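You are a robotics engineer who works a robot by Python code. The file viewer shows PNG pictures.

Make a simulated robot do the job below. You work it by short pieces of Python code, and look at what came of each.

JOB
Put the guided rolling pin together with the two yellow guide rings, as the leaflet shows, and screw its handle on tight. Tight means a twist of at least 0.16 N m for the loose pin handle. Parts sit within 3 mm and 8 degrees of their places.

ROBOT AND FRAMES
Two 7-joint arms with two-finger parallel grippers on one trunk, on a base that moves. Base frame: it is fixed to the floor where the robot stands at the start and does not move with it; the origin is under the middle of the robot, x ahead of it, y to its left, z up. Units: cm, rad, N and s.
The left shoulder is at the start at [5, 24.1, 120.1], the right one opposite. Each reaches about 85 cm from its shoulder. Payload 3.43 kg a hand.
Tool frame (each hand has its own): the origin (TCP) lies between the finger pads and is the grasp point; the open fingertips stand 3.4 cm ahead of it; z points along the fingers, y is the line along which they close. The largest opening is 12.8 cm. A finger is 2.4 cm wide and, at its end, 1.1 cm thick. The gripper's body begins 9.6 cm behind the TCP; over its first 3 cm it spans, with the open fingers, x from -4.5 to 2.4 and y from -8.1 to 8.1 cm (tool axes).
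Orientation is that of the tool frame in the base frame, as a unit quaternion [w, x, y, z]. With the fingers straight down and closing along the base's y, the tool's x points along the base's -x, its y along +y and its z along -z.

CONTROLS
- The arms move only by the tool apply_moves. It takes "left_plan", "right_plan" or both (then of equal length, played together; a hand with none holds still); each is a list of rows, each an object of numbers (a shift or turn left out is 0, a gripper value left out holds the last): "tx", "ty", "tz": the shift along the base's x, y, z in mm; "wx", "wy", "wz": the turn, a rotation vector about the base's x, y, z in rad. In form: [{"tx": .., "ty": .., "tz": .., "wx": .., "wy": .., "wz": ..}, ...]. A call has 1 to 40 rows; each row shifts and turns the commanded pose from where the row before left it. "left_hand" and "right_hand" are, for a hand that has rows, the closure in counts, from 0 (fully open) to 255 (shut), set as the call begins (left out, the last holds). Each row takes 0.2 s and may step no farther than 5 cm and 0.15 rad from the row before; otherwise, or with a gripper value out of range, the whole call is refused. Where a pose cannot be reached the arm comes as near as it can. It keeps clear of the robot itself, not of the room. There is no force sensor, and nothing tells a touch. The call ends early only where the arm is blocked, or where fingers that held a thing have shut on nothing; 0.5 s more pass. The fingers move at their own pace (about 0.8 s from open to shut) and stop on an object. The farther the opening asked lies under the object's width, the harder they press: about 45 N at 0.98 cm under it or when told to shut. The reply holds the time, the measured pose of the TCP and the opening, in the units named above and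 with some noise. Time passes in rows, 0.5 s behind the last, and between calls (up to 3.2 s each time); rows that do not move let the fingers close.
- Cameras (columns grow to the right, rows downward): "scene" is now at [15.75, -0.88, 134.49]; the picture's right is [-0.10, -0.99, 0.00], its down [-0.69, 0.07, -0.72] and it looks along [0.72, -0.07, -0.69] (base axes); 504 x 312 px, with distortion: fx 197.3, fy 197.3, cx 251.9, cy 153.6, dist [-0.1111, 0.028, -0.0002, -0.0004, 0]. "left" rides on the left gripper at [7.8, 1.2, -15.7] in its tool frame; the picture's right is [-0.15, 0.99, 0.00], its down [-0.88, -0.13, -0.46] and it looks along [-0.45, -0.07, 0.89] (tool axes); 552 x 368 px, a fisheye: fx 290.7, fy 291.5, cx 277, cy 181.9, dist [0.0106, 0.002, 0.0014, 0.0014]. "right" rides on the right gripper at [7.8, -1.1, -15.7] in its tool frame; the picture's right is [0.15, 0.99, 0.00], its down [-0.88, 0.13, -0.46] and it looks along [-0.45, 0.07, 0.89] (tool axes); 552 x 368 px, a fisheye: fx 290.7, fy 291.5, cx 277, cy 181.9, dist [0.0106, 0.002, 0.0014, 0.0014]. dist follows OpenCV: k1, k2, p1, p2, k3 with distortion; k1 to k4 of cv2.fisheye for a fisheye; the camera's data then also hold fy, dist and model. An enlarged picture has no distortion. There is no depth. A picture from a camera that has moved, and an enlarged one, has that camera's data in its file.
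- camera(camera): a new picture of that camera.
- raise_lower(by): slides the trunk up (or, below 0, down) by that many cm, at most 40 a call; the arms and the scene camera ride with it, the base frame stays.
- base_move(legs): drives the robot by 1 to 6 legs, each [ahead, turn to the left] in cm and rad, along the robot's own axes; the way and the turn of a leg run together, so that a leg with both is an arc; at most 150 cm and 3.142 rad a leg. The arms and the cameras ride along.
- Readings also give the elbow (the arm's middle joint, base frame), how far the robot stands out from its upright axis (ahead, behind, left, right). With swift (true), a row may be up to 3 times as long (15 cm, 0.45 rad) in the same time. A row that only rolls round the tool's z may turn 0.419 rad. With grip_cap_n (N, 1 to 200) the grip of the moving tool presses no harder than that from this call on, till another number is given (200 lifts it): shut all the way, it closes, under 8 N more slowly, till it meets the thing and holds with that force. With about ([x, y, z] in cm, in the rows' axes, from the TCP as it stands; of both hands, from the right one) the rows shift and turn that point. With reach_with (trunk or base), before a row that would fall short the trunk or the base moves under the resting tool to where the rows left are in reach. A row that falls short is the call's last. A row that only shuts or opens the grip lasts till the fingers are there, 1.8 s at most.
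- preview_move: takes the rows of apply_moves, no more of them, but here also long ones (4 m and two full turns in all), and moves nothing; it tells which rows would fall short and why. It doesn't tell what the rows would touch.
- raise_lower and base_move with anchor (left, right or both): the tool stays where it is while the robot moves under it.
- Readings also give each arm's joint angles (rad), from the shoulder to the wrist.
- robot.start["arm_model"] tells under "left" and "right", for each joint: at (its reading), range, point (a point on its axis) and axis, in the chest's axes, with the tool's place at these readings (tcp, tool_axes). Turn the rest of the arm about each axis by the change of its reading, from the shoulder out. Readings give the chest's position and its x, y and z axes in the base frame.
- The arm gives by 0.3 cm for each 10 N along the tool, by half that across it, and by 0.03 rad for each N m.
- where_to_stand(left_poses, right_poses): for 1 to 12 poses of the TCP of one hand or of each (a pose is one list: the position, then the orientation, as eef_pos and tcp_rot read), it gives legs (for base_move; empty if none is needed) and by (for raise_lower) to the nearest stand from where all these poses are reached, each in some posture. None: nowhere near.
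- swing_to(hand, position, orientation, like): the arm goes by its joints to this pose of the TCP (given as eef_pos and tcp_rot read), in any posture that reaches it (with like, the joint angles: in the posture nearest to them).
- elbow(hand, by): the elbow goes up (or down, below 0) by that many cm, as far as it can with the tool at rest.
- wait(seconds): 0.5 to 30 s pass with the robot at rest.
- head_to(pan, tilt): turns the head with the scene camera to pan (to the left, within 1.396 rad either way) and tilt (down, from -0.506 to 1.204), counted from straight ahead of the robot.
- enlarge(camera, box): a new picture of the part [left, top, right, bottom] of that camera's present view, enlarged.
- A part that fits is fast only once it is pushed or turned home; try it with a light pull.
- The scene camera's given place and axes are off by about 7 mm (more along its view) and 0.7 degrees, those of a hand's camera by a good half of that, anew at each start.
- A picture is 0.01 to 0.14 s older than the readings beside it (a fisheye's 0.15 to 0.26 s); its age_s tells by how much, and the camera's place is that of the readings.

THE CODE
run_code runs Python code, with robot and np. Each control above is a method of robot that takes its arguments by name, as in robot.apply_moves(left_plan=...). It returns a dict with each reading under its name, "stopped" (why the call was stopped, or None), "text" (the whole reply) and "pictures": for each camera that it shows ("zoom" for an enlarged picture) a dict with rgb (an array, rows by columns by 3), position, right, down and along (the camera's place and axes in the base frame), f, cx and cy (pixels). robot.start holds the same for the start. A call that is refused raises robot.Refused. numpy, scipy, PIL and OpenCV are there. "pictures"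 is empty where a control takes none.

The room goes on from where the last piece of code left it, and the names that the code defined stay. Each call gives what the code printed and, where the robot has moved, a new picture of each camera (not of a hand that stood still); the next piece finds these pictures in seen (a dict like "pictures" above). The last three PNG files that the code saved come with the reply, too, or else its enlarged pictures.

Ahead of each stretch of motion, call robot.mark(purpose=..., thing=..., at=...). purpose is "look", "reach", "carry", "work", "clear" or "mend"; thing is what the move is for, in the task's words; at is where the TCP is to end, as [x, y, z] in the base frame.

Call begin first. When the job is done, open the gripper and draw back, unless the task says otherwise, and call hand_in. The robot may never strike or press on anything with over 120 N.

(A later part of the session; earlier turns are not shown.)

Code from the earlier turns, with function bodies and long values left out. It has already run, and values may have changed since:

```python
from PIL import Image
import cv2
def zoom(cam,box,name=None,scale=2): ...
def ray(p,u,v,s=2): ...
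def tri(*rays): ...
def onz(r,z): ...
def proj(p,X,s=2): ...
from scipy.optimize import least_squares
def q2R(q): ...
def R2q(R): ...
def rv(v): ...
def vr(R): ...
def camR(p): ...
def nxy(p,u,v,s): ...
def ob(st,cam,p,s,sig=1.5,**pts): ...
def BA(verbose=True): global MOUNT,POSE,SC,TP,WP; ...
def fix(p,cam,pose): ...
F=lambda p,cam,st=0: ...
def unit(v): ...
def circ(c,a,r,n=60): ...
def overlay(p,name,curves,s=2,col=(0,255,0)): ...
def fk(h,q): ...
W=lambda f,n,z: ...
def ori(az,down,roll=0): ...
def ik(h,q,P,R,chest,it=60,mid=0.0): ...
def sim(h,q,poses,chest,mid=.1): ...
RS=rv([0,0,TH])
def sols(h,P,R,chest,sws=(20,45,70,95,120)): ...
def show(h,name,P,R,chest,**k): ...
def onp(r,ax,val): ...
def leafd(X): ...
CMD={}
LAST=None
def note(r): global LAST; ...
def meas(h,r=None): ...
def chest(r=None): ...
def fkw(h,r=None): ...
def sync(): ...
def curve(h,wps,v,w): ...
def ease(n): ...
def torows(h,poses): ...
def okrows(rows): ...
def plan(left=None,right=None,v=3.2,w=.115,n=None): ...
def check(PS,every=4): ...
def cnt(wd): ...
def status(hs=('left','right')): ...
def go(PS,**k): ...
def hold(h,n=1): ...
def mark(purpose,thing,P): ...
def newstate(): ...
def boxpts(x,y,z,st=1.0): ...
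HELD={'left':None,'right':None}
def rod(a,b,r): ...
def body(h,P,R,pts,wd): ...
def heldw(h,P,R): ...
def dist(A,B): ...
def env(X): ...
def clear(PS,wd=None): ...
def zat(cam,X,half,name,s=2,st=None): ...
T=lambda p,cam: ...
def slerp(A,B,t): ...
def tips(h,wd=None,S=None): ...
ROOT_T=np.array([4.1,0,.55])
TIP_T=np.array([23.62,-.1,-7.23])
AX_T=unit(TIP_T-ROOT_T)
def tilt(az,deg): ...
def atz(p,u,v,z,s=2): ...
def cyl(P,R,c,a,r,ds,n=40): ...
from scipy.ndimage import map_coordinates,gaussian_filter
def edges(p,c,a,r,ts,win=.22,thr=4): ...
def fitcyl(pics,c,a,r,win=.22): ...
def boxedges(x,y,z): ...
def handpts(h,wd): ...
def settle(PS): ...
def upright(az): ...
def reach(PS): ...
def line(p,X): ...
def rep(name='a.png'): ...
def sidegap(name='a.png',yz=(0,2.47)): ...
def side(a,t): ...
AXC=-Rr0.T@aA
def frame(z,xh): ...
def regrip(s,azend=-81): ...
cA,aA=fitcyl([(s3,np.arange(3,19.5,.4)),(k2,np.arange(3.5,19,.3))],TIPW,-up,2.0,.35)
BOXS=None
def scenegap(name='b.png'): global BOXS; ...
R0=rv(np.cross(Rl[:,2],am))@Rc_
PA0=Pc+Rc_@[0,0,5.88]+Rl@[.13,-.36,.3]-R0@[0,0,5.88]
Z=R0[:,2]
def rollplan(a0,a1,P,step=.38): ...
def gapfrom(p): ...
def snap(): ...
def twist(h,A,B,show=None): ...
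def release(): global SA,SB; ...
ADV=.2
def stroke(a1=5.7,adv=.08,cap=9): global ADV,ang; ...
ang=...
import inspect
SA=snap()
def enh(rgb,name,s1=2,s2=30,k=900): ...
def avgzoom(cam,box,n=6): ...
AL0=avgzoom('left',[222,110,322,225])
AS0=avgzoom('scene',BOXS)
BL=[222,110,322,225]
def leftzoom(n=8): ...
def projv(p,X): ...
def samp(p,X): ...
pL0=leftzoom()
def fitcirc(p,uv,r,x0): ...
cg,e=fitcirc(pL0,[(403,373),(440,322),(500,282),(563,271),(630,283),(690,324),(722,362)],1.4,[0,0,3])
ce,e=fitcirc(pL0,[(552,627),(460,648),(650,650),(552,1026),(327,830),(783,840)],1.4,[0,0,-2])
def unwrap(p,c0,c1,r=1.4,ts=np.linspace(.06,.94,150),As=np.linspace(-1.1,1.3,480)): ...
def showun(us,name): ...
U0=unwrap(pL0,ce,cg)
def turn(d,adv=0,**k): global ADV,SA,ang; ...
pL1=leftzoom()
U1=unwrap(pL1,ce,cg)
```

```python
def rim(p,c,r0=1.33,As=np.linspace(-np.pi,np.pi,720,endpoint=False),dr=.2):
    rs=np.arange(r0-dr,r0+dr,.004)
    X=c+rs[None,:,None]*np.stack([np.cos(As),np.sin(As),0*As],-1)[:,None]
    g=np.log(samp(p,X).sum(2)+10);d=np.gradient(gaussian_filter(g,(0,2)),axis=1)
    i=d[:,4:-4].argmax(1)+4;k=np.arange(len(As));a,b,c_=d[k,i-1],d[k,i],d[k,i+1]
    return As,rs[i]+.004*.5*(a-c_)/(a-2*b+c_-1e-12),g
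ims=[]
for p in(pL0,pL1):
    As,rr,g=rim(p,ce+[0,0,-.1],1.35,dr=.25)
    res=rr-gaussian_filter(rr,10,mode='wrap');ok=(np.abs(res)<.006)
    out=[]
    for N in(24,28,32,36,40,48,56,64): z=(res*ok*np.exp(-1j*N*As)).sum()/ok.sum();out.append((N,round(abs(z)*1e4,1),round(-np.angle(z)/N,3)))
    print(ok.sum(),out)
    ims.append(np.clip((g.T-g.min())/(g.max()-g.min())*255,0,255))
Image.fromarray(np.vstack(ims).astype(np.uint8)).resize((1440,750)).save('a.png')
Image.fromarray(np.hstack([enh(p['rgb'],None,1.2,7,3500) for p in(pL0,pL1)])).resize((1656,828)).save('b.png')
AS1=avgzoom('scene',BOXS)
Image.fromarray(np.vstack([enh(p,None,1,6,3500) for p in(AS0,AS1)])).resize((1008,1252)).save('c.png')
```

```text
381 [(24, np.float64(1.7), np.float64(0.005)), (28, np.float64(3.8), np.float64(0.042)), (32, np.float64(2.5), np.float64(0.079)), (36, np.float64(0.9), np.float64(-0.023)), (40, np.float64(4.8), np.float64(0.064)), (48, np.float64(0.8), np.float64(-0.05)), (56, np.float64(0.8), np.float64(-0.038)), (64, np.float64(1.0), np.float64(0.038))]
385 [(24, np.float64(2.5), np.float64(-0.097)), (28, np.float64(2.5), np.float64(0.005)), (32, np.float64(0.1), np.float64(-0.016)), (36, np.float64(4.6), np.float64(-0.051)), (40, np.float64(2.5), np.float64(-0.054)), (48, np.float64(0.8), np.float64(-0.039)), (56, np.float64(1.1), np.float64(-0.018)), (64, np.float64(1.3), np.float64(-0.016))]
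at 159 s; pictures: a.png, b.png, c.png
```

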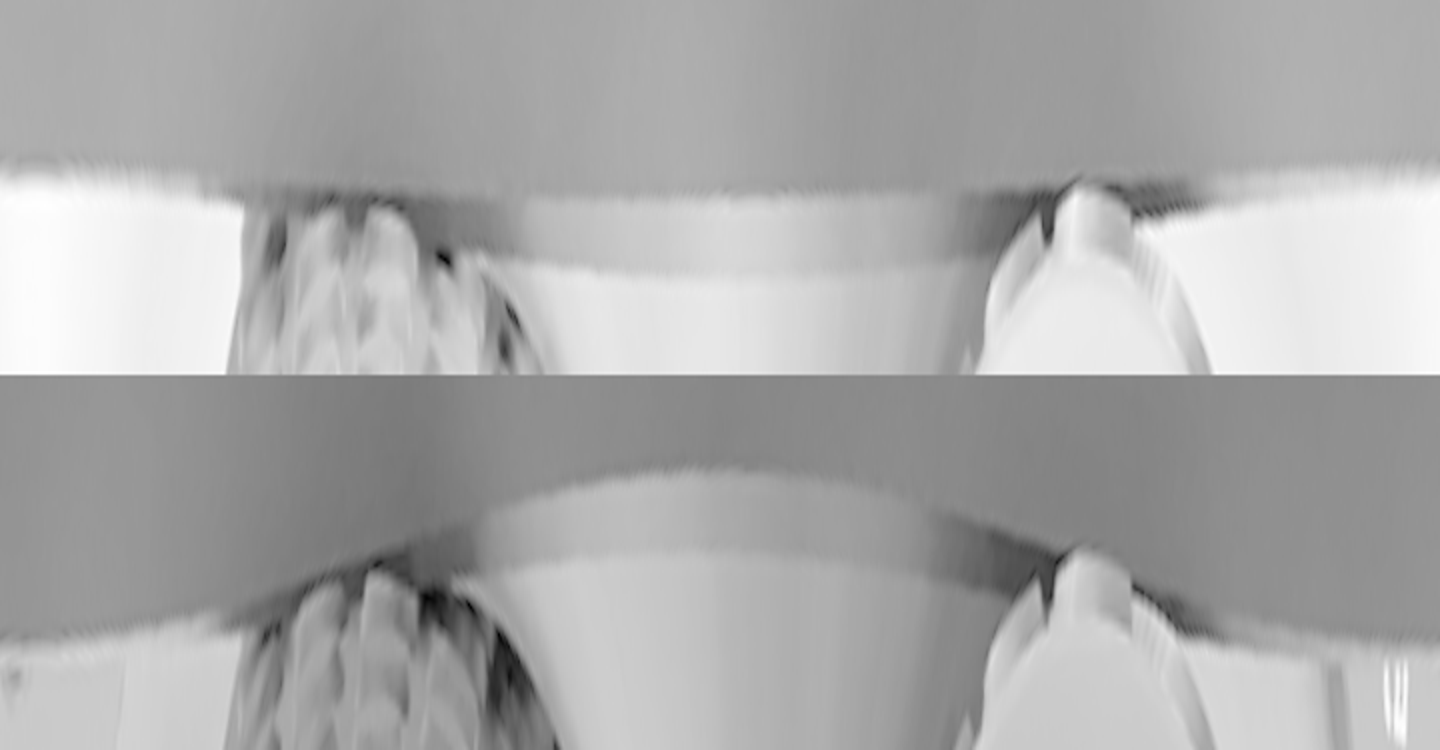

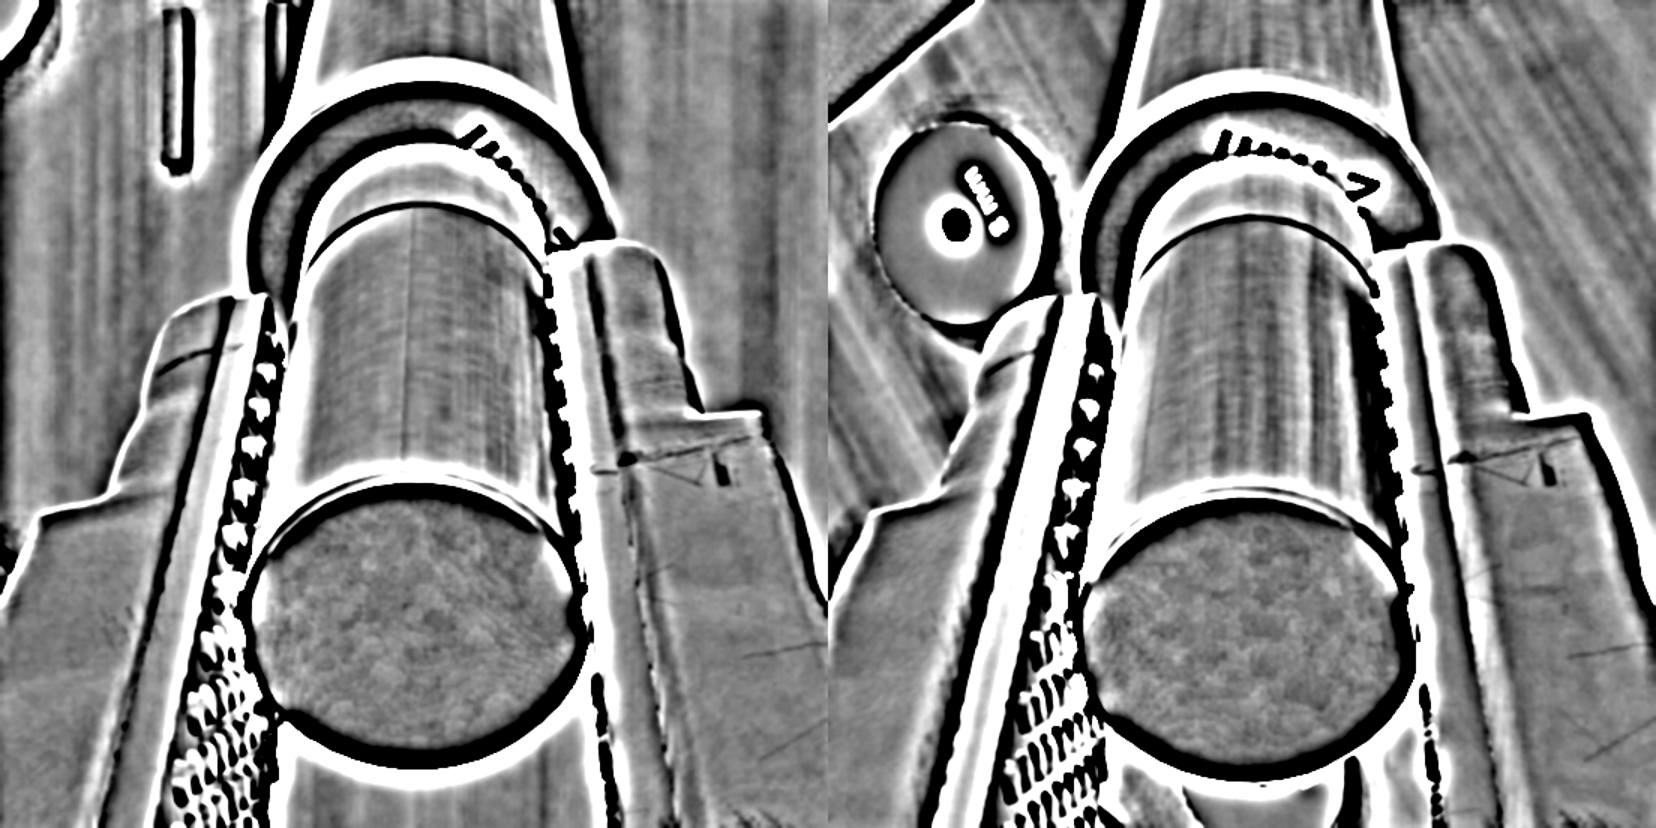

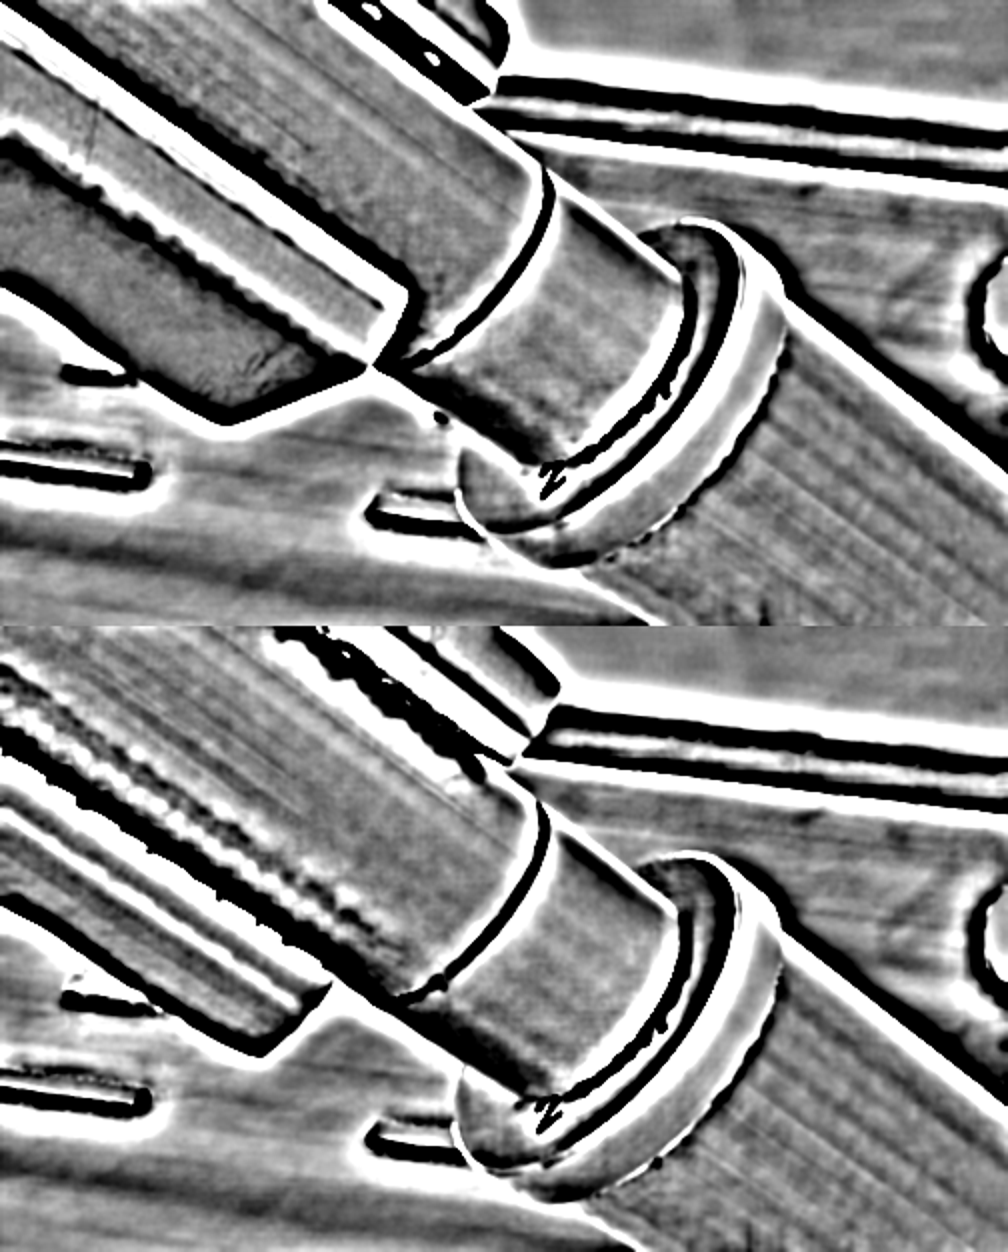

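```python
from scipy.optimize import minimize
def scenezoom(n=10):
    p=dict(robot.enlarge(camera='scene',box=BOXS)['pictures']['zoom']);p['rgb']=avgzoom('scene',BOXS,n);return fix(p,'scene',POSE[21]['scene'])
def sceneun(p):
    v=cA-p['position'];v=unit(v-aA*(v@aA));s=np.cross(aA,v)
    g=np.log(p['rgb'].sum(2)+10);q=dict(p);q['rgb']=np.repeat((gaussian_filter(g,1.2)-gaussian_filter(g,4))[...,None],3,2)
    A=np.linspace(-1.15,1.15,80)
    def cost(x): return np.clip(samp(q,cA+x[0]*aA+x[1]*s+1.4*(-np.outer(np.cos(A),v)+np.outer(np.sin(A),s)))[:,0],-.15,.15).mean()
    x=min(([a,b] for a in np.arange(-1.2,-.4,.02) for b in np.arange(-.4,.4,.03)),key=cost);x=minimize(cost,x,method='Nelder-Mead').x
    As=np.linspace(-1.2,1.2,480);ts=np.linspace(-3,2.1,150)
    X=cA+x[1]*s+(x[0]+ts)[:,None,None]*aA+1.4*(-np.cos(As)[None,:,None]*v+np.sin(As)[None,:,None]*s)
    g=np.log(samp(p,X).sum(2)+10);print('groove',x);return g-gaussian_filter(g,(0,14))
pS1=scenezoom();V1=sceneun(pS1)
pR1=avgzoom('right',[235,125,325,225])
mark('work','loose pin handle (twist it tight)',PA0+ADV*Z)
def twiston(d,n,cap,pre=3):
    global ang,SA,SD
    P=PA0+ADV*Z
    L=[CMD['left']]*pre+[(P,R0@rv([0,0,ang+d*(i+1)/n])) for i in range(n)]
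    r=go({'left':L,'right':[CMD['right']]*len(L)}) if cap is None else None
    return r
# squeeze harder with the left hand only (the cap goes to the moving tool)
go(hold('left',2),left_hand=255,grip_cap_n=20)
SC0=snap()
r=twiston(.5,4,None,0);ang+=.5
print({k:(v.get('age_s')) for k,v in r['pictures'].items()})
SD={h:(r['pictures'][h],meas(h)) for h in('left','right')}
SA=snap()
twist('right',SC0,SD,'c.png');twist('right',SC0,SA);twist('right',SB,SA)
print('gap',gapfrom(scenegap('b.png')))
pS2=scenezoom();V2=sceneun(pS2);showun([V1,V2],'a.png')
```

```text
groove [-0.79 -0.11]
t 160.1 stopped None chest [13.85, -14.26, 120.09]
left fnz [ 52.06   9.03 117.43] err [-0.08 -0.09  0.06] fk err [-0.12 -0.02  0.06] deg [-0.22  0.1   0.34] grip 2.66 q [ 1.4   1.19 -0.66  2.2  -1.1   1.67 -0.88] el [ 37.   41.6 119.4]
t 161.5 stopped None chest [13.84, -14.26, 120.09]
left fnz [ 52.05   9.06 117.42] err [-0.09 -0.06  0.05] fk err [-0.11 -0.01  0.03] deg [-0.26 -0.    0.45] grip 2.69 q [ 1.34  1.17 -0.59  2.2  -1.11  1.7  -1.37] el [ 37.3  41.2 118.6]
right fnz [55.55 -6.51 92.43] err [ 0.03 -0.01 -0.2 ] fk err [-0.05  0.04 -0.14] deg [-0.04 -0.12 -0.19] grip 2.67 q [ 1.47  0.17 -2.13  2.26  0.08 -1.5  -1.77] el [ 51.4 -39.4 116.4]
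{}
Traceback (most recent call last):
  File "code83", line 27, in <module>
    SD={h:(r['pictures'][h],meas(h)) for h in('left','right')}
           ~~~~~~~~~~~~~^^^
KeyError: 'left'
at 161 s; pictures: scene, left, 406_zoom.png, 407_zoom.png, 408_zoom.png
```

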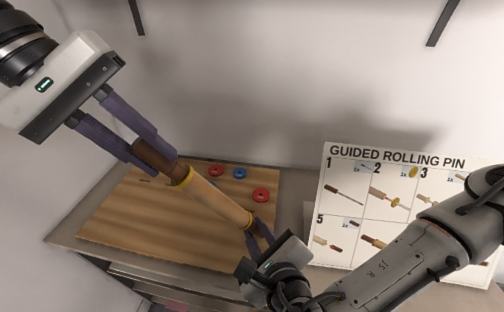

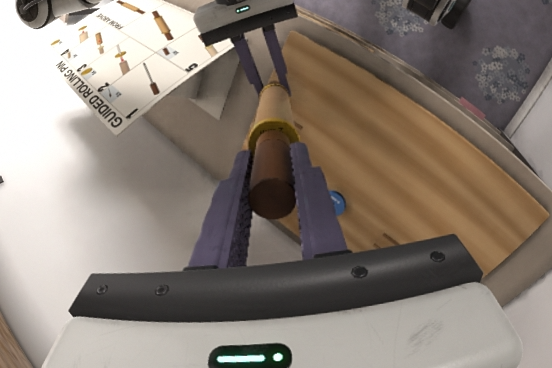

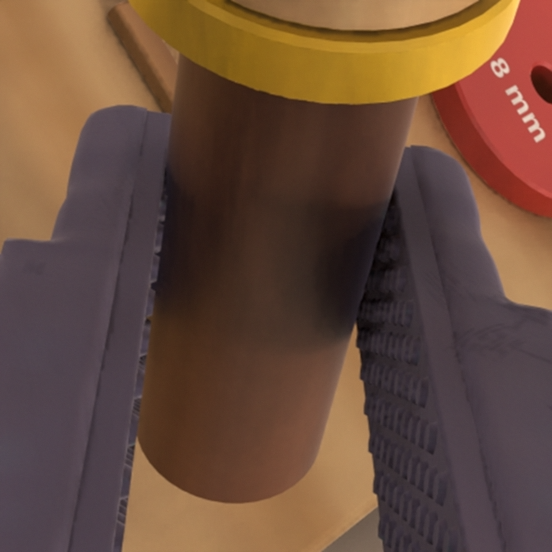

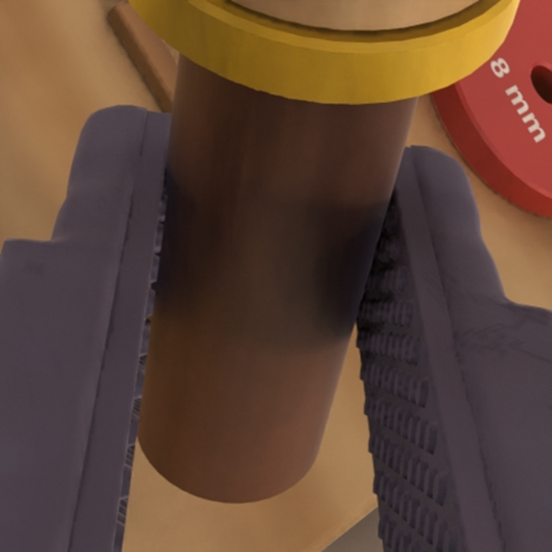

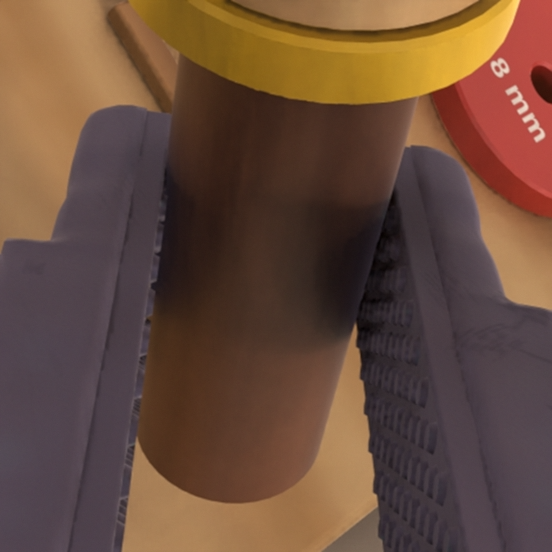

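```python
print(ang)
SA=snap()
twist('right',SC0,SA,'c.png');twist('right',SB,SA)
print('gap',gapfrom(scenegap(None)))
pS2=scenezoom();V2=sceneun(pS2);showun([V1,V2],'a.png')
pR2=avgzoom('right',[235,125,325,225])
Image.fromarray(np.hstack([enh(p,None,1.5,9,3500) for p in(pR1,pR2)])).save('b.png')
print(r['text'])
```

```text
4.300000000000001
right n 41 mad 0.04 turn about pin axis 0.0037 rad -> 0.12 Nm shift [ 0.03 -0.    0.02] rot mrad [ 0.15 -0.62 -3.92]
right n 43 mad 0.04 turn about pin axis 0.0045 rad -> 0.15 Nm shift [0.01 0.03 0.  ] rot mrad [-1.34 -4.39 -3.08]
gap (np.float64(0.134), np.float64(-0.855), np.float64(2.19))
groove [-0.84 -0.11]
time_s: 161.5
left_eef_pos: [52.64, -4.49, 117.42]
left_tcp_rot: [-0.016, -0.157, 0.952, -0.262]
left_grip_width: 2.69
left_joint angles: [1.34, 1.171, -0.588, 2.204, -1.115, 1.696, -1.37]
left_elbow: [46.6, 30.34, 118.64]
right_eef_pos: [52.06, -20.43, 92.43]
right_tcp_rot: [0.09, 0.803, 0.333, 0.486]
right_grip_width: 2.67
right_joint angles: [1.471, 0.171, -2.128, 2.264, 0.079, -1.496, -1.773]
right_elbow: [39.66, -51.15, 116.4]
left joints allow a turn about the tool's z of: [1.745, -4.363]
right joints allow a turn about the tool's z of: [3.665, -1.571]
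trunk travel left (down, up): [-37.2, 2.9]
robot x, y, heading: [14.18, -14.26, -0.298]
stands out: [42.6, 28.0, 59.5, 35.0]
chest position: [13.84, -14.26, 120.09]
chest axes: [[0.9552, -0.2959, -0.0002], [0.2959, 0.9552, -0.0001], [0.0002, 0.0, 1.0]]
head pan, tilt: [0.202, 0.719]
at 161 s; pictures: c.png, a.png, b.png
```

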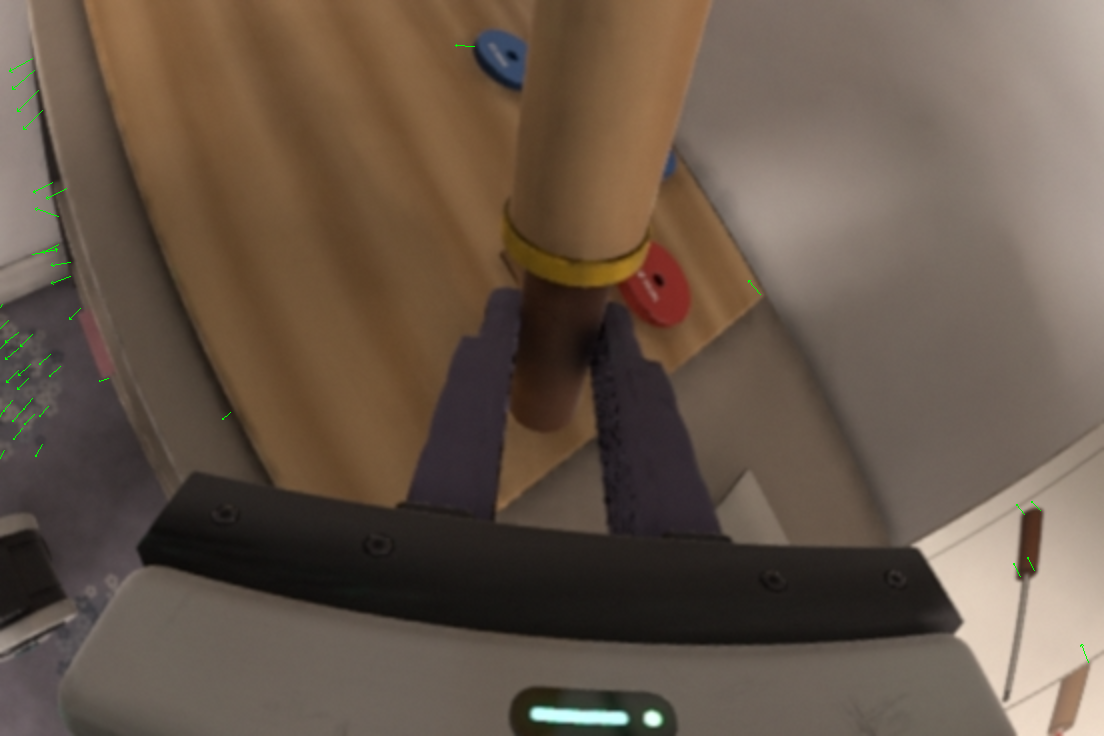

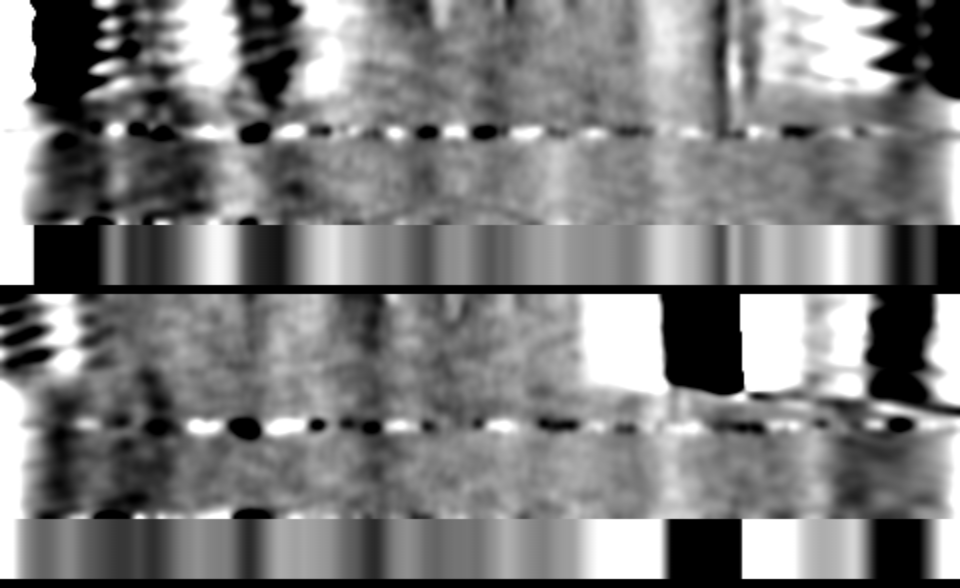

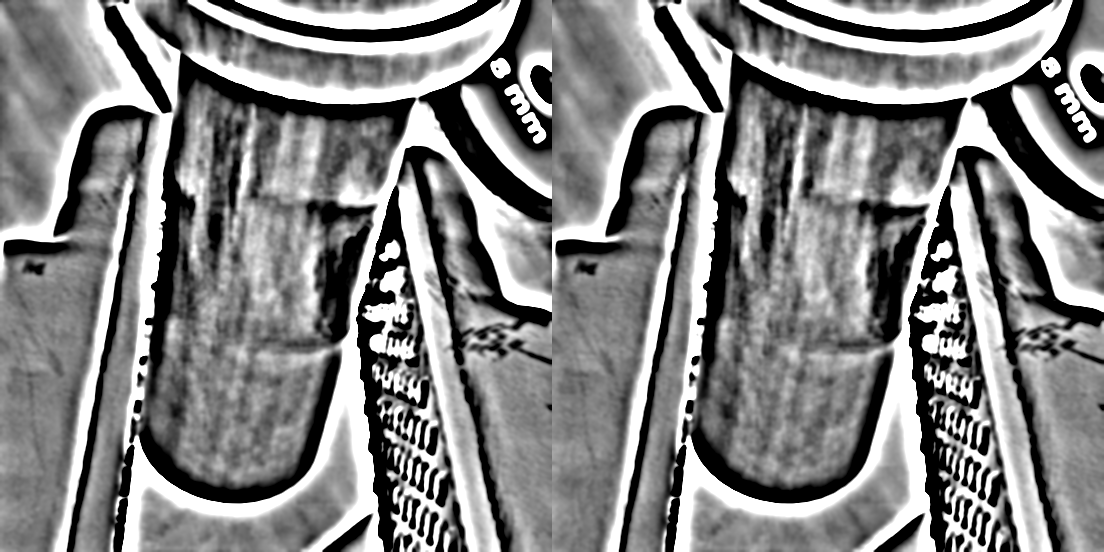

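```python
pL2=leftzoom()
def autoun(p):
    g=np.log(p['rgb'].sum(2)+10);q=dict(p);q['rgb']=np.repeat((gaussian_filter(g,1.)-gaussian_filter(g,3))[...,None],3,2)
    A=np.linspace(-1.1,1.1,90);C=np.stack([np.cos(A),np.sin(A),0*A],-1)
    def cost(x): return np.clip(samp(q,np.r_[x,4.37]+1.4*C)[:,0],-.15,.15).mean()
    x=min(([a,b] for a in np.arange(-.3,.5,.015) for b in np.arange(-.1,.1,.02)),key=cost);c1=np.r_[minimize(cost,x,method='Nelder-Mead').x,4.37]
    q['rgb']=np.repeat(gaussian_filter(g,1.)[...,None],3,2);A=np.linspace(-np.pi,np.pi,160);C=np.stack([np.cos(A),np.sin(A),0*A],-1)
    def cost(x): return (samp(q,np.r_[x,-1.77]+1.33*C)-samp(q,np.r_[x,-1.77]+1.38*C))[:,0].mean()
    x=min(([a,b] for a in np.arange(-.5,.4,.02) for b in np.arange(-.1,.1,.02)),key=cost);c0=np.r_[minimize(cost,x,method='Nelder-Mead').x,-1.67]
    print(c0,c1);return unwrap(p,c0,c1)
UU=[autoun(p) for p in(pL0,pL1,pL2)];showun(UU,'a.png')
def shiftof(a,b,lo=90,hi=370,rng=range(-150,40)):
    def hp(u): u=gaussian_filter(u,(6,.8));u=u-gaussian_filter(u,(0,4));return u/np.sqrt(gaussian_filter(u*u,(20,15)))
    a,b=hp(a),hp(b);out=[]
    for s in rng:
        i=np.arange(max(lo,lo-s),min(hi,hi-s));out.append((round(float((a[:,i]*b[:,i+s]).mean()),2),round(s*.005,3)))
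    pk=[out[i] for i in range(1,len(out)-1) if out[i][0]>=max(out[i-1][0],out[i+1][0])]
    return sorted(pk)[::-1][:4]
print(shiftof(UU[0],UU[1]),shiftof(UU[1],UU[2]))
print('scene',shiftof(V1[100:140],V2[100:140],30,450),shiftof(V1[:70],V2[:70],60,350))
Image.fromarray(np.hstack([p['rgb'].astype(np.uint8) for p in(pL0,pL1,pL2)])).save('b.png')
```

```text
[-0.01  0.02 -1.67] [0.13 0.   4.37]
[-0.14  0.02 -1.67] [-0.01  0.    4.37]
[-0.17  0.02 -1.67] [-0.02  0.    4.37]
[(0.23, -0.61), (0.23, -0.615), (0.09, -0.03), (0.09, -0.035)] [(0.15, -0.05), (0.13, -0.485), (0.13, -0.49), (0.12, 0.0)]
scene [(0.23, -0.13), (0.11, -0.3), (0.11, -0.415), (0.11, -0.42)] [(0.16, -0.125), (0.14, -0.655), (0.11, -0.37), (0.11, -0.375)]
at 161 s; pictures: a.png, b.png
```

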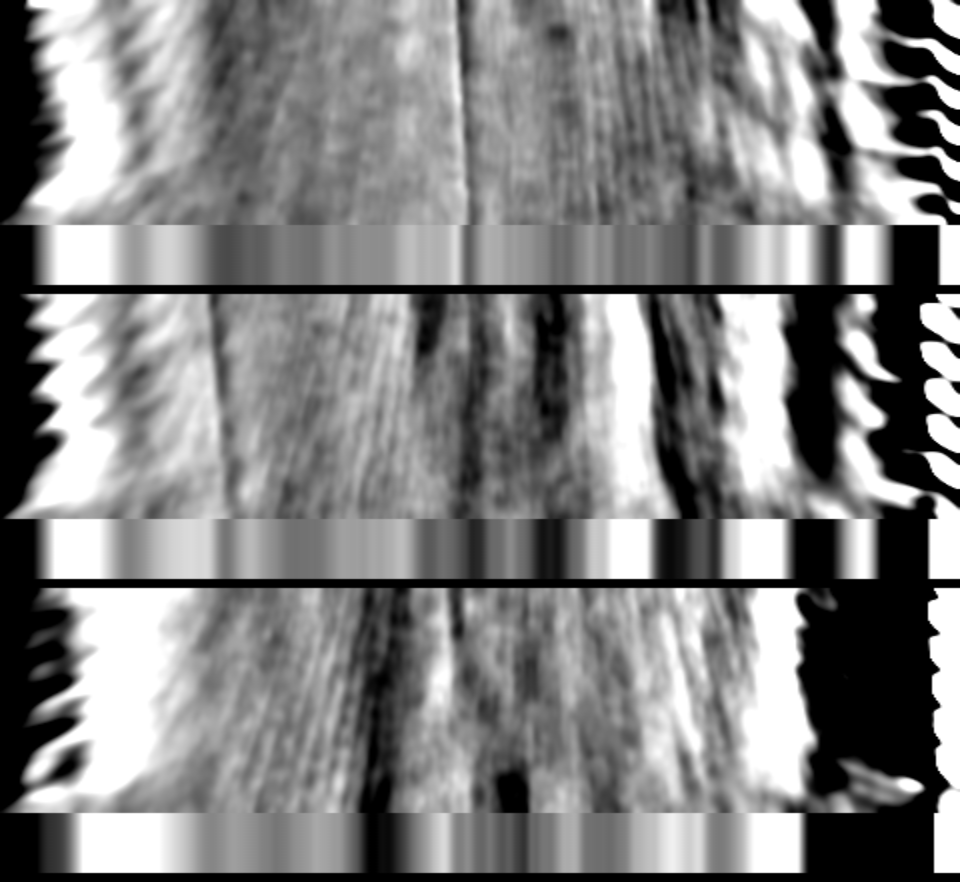

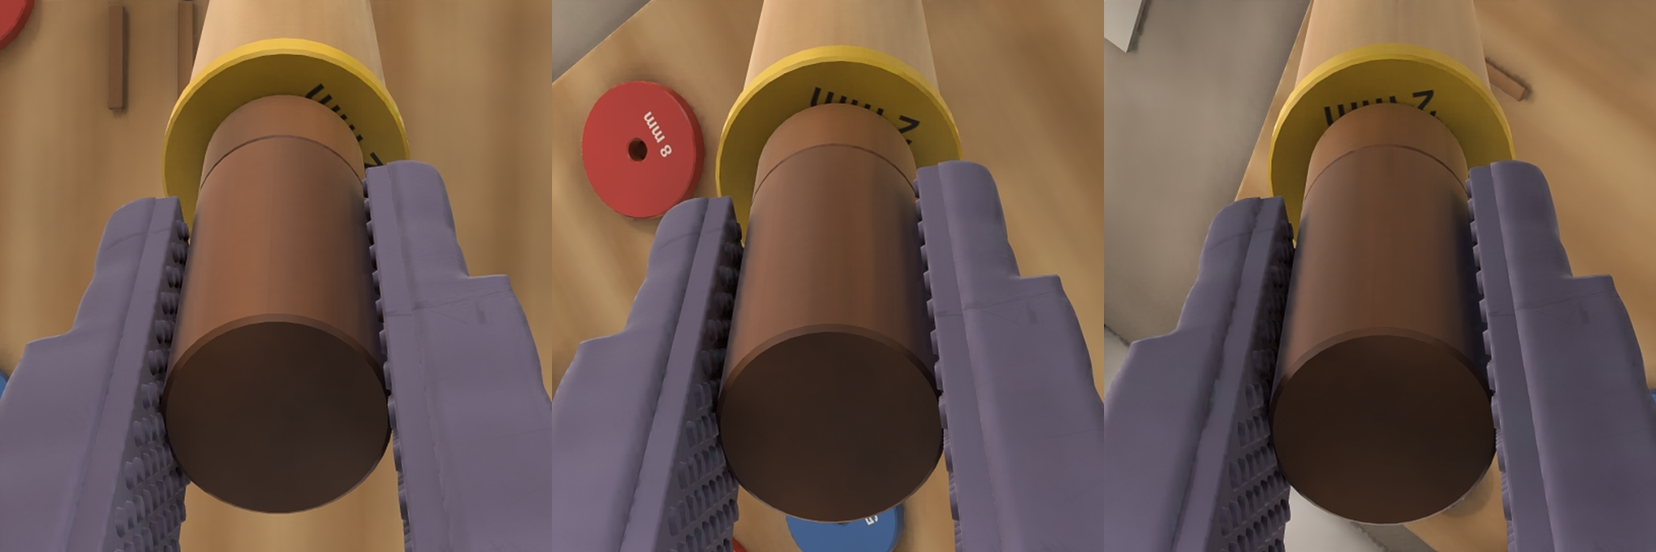

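```python
SC1=SA
P=PA0+ADV*Z
L=[CMD['left']]*3+[(P,R0@rv([0,0,ang+.36*(i+1)/3])) for i in range(3)]
r=go({'left':L},left_hand=255,grip_cap_n=34);ang+=.36
SA=snap()
twist('right',SC1,SA);twist('right',SC0,SA,'c.png');twist('right',SB,SA)
print('gap',gapfrom(scenegap('b.png')))
pS3=scenezoom();V3=sceneun(pS3);pL3=leftzoom();UU.append(autoun(pL3))
print('scene',shiftof(V2[100:140],V3[100:140],30,450),shiftof(V2[:70],V3[:70],40,250),'left',shiftof(UU[2],UU[3]))
showun([V2,V3,UU[2],UU[3]],'a.png')
```

```text
t 163.1 stopped None chest [13.85, -14.28, 120.09]
left fnz [ 52.21   8.99 117.4 ] err [ 0.07 -0.12  0.03] fk err [-0.04 -0.05  0.05] deg [-0.51  0.28  1.19] grip 2.66 q [ 1.3   1.15 -0.54  2.2  -1.13  1.72 -1.71] el [ 38.   40.6 118.1]
right n 40 mad 0.04 turn about pin axis 0.0140 rad -> 0.47 Nm shift [0.01 0.03 0.04] rot mrad [ -0.17  -7.92 -11.87]
right n 38 mad 0.08 turn about pin axis 0.0180 rad -> 0.60 Nm shift [ 0.09 -0.    0.05] rot mrad [ -0.18  -7.45 -16.84]
right n 42 mad 0.06 turn about pin axis 0.0182 rad -> 0.61 Nm shift [0.03 0.04 0.04] rot mrad [ -1.34 -12.31 -14.59]
gap (np.float64(0.109), np.float64(-0.785), np.float64(2.235))
groove [-0.8  -0.11]
[-0.06 -0.04 -1.67] [0.08 0.   4.37]
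scene [(0.27, -0.055), (0.16, -0.22), (0.16, -0.225), (0.13, -0.62)] [(0.35, -0.635), (0.35, -0.64), (0.34, -0.07), (0.21, -0.535)] left [(0.14, -0.315), (0.1, -0.165), (0.09, 0.17), (0.08, 0.08)]
at 163 s; pictures: scene, left, c.png, b.png, a.png
```

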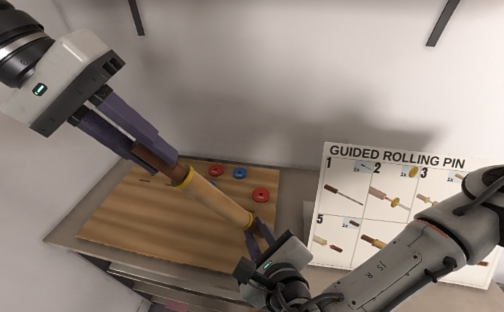

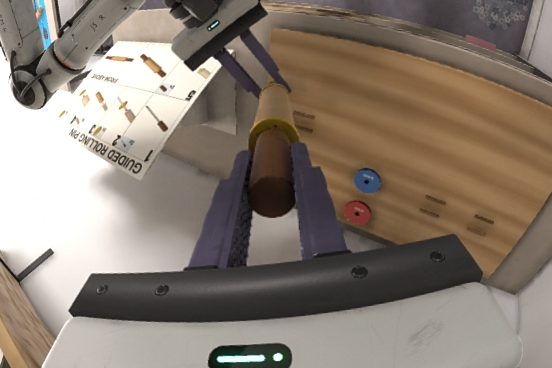

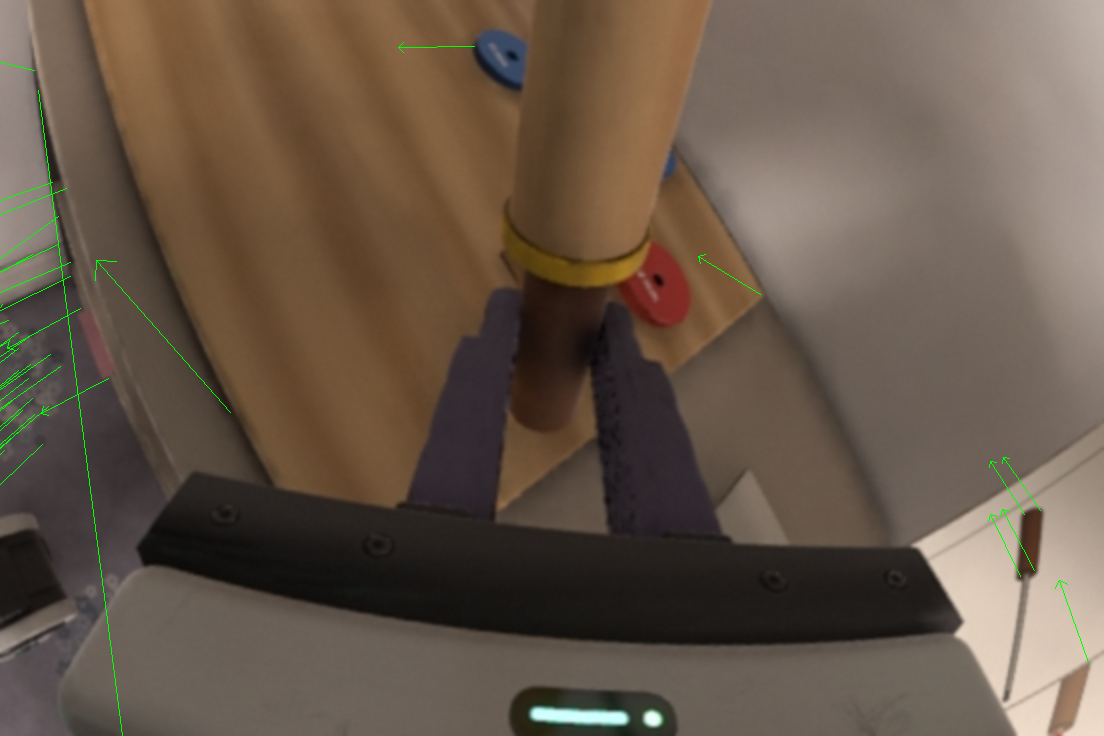

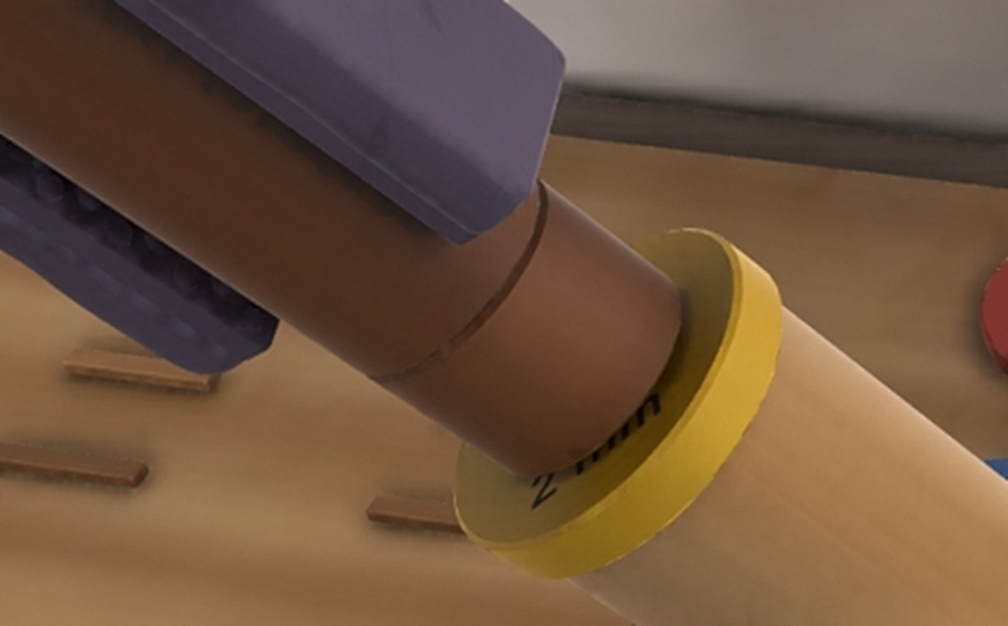

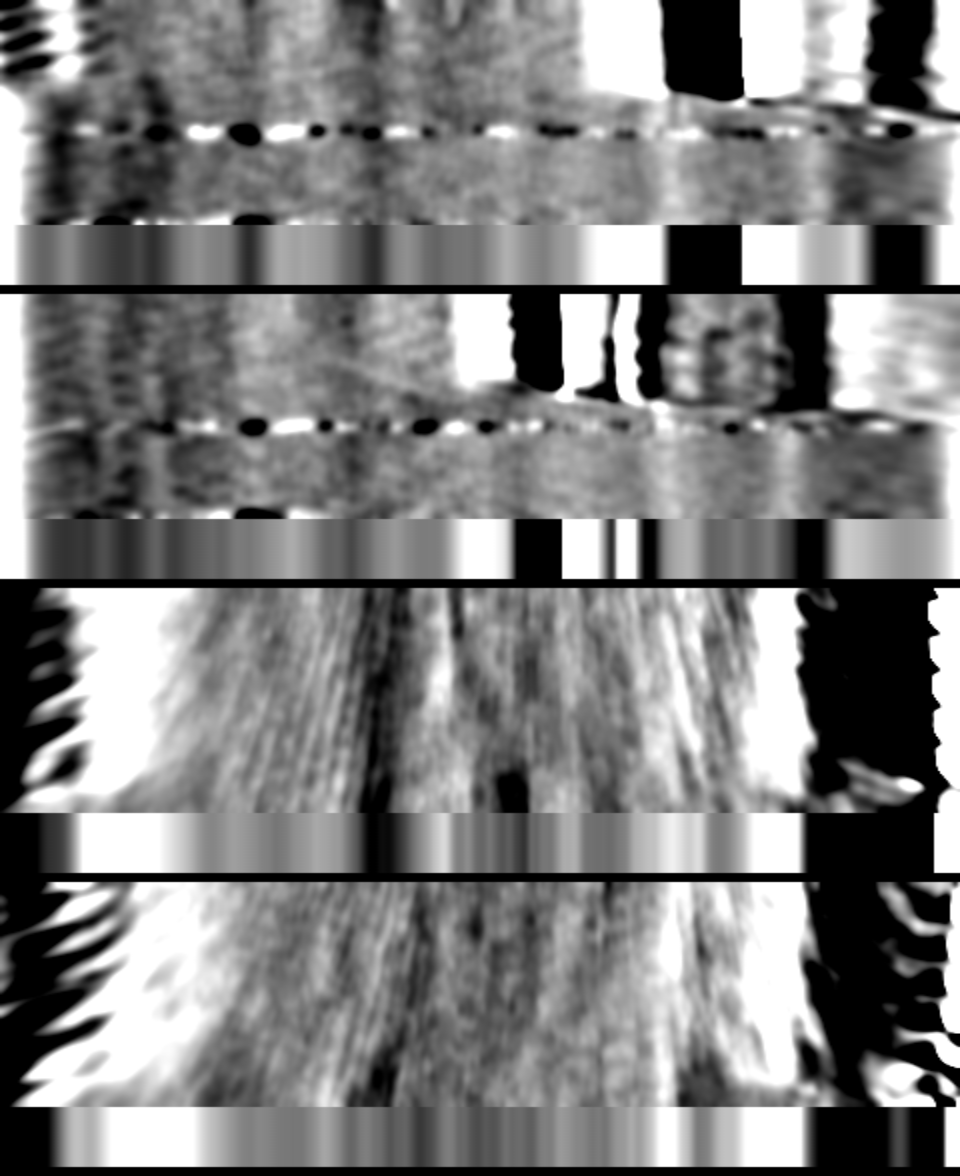

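```python
print('AXC',AXC,ROOT_T,AX_T,TIP_T);print({h:(None if v is None else np.array(v).shape) for h,v in HELD.items()});print(HELD['right'])
print(RS.T@CMD['left'][1],RS.T@CMD['right'][1])
print(RS.T@(CMD['right'][0]+CMD['right'][1]@ROOT_T))
```

```text
AXC [ 0.93  0.   -0.37] [4.1  0.   0.55] [ 0.93 -0.   -0.37] [23.62 -0.1  -7.23]
{'left': None, 'right': (28, 4)}
[[ 4.1   0.    0.55  1.4 ]
 [ 3.    0.01  0.99  1.4 ]
 [ 1.9   0.01  1.43  1.4 ]
 [ 0.8   0.02  1.86  1.4 ]
 [-0.3   0.02  2.3   1.4 ]
 [-1.4   0.03  2.74  1.4 ]
 [-2.5   0.03  3.18  1.4 ]
 [ 5.96 -0.01 -0.19  2.2 ]
 [ 6.99 -0.01 -0.6   2.2 ]
 [ 8.01 -0.02 -1.01  2.2 ]
 [ 9.04 -0.03 -1.42  2.2 ]
 [10.07 -0.03 -1.83  2.2 ]
 [11.1  -0.04 -2.24  2.2 ]
 [12.13 -0.04 -2.65  2.2 ]
 [13.16 -0.05 -3.06  2.2 ]
 [14.19 -0.05 -3.47  2.2 ]
 [15.21 -0.06 -3.88  2.2 ]
 [16.24 -0.06 -4.29  2.2 ]
 [17.27 -0.07 -4.7   2.2 ]
 [18.3  -0.07 -5.11  2.2 ]
 [19.33 -0.08 -5.52  2.2 ]
 [20.36 -0.08 -5.93  2.2 ]
 [23.14 -0.1  -7.04  1.4 ]
 [24.37 -0.1  -7.53  1.4 ]
 [25.6  -0.11 -8.02  1.4 ]
 [26.82 -0.12 -8.51  1.4 ]
 [28.05 -0.12 -8.99  1.4 ]
 [29.27 -0.13 -9.48  1.4 ]]
[[-0.97 -0.17  0.17]
 [-0.23  0.85 -0.47]
 [-0.07 -0.5  -0.86]] [[ 0.14  0.63  0.76]
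 [ 0.68 -0.62  0.39]
 [ 0.72  0.47 -0.51]]
[56.5 -3.5 95.3]
at 163 s; pictures: none, as the robot has not moved
```

```python
def pinmodel(root,a):
    return np.vstack([np.c_[root+np.outer(np.linspace(t0,t1,n),a),np.full(n,r)] for t0,t1,n,r in((-7.2,0,8,1.4),(1.5,18,17,2.2),(19.6,26.9,8,1.4))])
HELD['right']=pinmodel(ROOT_T,AXC)
def Rpose(root,R): return (root-R@ROOT_T,R)
RU=upright(45);RU=rv(np.cross(RU@AXC,[0,0,1]))@RU
rootU=W(57.5,-3,97)
MID=rootU+np.array([0,0,9.8])
RG=ori(-80,0);PG=MID-2.15*RG[:,2]
Pc,Rc_=CMD['left']
Lw=[(Pc-7.5*Z,R0@rv([0,0,ang-.5])),(W(55,15,117),ori(-80,32,20)),(PG-8*RG[:,2]+[0,0,.8],ori(-80,3)),(PG-4.5*RG[:,2],RG)]
PS=plan(left=Lw,v=3,w=.115)
n=len(PS['left']);k=6
PR=plan(right=[Rpose(rootU,RU)],n=n-k-3)['right']
PS={'left':[CMD['left']]*2+PS['left'],'right':[CMD['right']]*(k+2)+PR+[PR[-1]]*3}
print(len(PS['left']),len(PS['right']))
check(PS,3);clear(PS,{'left':7.5})
```

```text
48 48
Traceback (most recent call last):
  File "code88", line 16, in <module>
    check(PS,3);clear(PS,{'left':7.5})
    ~~~~~^^^^^^
  File "code19", line 38, in check
    print(robot.preview_move(**{h+'_plan':torows(h,PS[h]) for h in PS})['text'])
          ~~~~~~~~~~~~~~~~~~^^^^^^^^^^^^^^^^^^^^^^^^^^^^^^^^^^^^^^^^^^^
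Refused: the rows must be a list of 1 to 40 entries
at 163 s; pictures: none, as the robot has not moved
```

```python
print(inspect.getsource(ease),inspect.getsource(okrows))
Rm=R0@rv([0,0,ang-.75])
print(np.linalg.norm(vr(RG@Rm.T)))
Lw=[(Pc-7*Z,Rm),(W(54.5,13.5,116.5),slerp(Rm,RG,.55)),(PG-6*RG[:,2],RG)]
PS=plan(left=Lw,v=3,w=.135)
n=len(PS['left']);k=7
PR=plan(right=[Rpose(rootU,RU)],n=n-k-7)['right']
PS={'left':[CMD['left']]*3+PS['left'],'right':[CMD['right']]*(k+3)+PR+[PR[-1]]*7}
print(len(PS['left']),len(PS['right']))
check(PS,3);clear(PS,{'left':7.5})
q=LAST['left_joint angles'];out=[]
for (P,R),(P2,R2) in zip(PS['left'],PS['right']):
    q,e,pts=ik('left',q,P,R,chest());out.append(round(float(dist(heldw('right',P2,R2),body('left',P,R,pts,7.5))),1))
print(out)
```

```text
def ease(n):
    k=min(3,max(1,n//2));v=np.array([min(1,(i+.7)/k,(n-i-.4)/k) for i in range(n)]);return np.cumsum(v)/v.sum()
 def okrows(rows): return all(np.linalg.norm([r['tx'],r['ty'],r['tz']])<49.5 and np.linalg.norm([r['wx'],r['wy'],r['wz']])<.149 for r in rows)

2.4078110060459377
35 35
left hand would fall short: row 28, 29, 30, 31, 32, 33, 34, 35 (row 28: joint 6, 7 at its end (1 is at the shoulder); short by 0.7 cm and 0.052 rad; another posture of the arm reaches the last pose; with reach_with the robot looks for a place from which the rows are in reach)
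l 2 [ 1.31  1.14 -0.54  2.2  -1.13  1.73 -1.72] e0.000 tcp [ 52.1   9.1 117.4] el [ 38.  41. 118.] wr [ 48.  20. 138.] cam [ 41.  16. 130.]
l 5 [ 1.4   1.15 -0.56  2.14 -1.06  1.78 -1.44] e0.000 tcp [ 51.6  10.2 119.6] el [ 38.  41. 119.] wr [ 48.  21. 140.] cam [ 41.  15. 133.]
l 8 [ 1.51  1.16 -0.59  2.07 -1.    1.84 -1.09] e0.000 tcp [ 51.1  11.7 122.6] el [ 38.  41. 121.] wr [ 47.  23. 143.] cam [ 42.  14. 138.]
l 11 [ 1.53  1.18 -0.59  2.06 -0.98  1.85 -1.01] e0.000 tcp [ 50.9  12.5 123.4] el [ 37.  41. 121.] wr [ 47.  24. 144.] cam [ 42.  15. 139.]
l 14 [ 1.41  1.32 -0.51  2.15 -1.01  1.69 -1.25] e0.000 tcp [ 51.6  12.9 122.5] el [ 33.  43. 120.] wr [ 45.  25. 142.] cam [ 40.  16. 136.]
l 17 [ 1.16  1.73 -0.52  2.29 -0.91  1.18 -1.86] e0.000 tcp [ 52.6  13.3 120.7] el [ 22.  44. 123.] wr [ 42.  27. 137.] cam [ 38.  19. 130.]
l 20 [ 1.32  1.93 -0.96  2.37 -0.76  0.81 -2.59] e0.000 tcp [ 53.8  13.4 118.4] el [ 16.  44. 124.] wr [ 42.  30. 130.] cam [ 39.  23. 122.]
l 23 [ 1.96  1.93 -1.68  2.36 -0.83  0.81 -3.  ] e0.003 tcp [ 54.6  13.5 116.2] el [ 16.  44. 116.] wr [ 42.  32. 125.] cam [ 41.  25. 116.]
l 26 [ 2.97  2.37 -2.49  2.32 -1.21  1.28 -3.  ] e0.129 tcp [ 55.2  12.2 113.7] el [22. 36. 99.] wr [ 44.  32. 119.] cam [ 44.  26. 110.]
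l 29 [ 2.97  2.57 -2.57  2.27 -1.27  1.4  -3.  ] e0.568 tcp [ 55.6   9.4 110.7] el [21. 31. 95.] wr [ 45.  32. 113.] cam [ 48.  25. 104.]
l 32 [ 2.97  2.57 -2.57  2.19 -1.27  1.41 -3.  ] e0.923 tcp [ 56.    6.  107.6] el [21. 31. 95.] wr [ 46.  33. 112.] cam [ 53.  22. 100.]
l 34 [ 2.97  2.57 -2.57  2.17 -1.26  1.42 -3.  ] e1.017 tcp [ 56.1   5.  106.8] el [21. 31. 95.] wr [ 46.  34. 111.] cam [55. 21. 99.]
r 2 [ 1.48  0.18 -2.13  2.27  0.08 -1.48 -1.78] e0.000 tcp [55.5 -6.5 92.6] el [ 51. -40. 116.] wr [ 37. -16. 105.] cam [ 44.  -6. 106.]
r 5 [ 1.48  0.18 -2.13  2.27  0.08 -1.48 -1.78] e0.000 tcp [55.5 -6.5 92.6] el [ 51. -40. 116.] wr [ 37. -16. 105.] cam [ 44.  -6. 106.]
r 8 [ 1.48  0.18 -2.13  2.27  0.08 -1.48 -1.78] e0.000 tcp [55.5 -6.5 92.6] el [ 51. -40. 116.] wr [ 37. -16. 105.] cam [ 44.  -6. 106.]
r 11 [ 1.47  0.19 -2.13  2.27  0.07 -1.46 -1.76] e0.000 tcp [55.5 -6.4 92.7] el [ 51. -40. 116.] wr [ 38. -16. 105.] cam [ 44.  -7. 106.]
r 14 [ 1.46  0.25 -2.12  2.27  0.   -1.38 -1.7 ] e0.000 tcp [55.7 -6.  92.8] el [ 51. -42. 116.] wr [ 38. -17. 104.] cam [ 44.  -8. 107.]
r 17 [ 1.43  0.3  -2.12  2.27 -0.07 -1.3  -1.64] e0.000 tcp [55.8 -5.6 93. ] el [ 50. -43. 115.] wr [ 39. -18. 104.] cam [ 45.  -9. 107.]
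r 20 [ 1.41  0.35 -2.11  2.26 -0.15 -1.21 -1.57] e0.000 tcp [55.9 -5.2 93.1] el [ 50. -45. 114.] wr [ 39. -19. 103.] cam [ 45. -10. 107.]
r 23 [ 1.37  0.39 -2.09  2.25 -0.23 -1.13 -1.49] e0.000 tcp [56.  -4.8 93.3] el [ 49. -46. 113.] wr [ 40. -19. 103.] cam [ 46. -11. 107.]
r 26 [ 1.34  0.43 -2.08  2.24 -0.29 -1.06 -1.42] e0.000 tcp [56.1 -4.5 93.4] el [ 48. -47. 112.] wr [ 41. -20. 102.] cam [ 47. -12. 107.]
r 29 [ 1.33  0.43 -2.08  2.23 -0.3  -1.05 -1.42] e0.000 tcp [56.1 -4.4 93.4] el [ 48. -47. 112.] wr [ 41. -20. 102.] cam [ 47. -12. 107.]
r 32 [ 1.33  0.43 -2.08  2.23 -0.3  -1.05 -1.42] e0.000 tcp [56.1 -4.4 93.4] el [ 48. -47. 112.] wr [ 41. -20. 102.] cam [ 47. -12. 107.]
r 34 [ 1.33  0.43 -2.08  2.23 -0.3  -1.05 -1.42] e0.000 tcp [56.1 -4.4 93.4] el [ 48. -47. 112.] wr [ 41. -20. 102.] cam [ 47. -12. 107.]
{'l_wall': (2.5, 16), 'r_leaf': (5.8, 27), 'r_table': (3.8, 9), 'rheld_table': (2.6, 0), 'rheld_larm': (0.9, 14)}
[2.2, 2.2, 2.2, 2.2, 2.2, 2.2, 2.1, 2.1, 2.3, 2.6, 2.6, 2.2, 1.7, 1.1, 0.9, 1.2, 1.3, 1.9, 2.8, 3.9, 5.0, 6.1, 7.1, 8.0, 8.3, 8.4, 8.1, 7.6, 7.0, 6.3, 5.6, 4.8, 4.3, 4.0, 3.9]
at 163 s; pictures: scene
```

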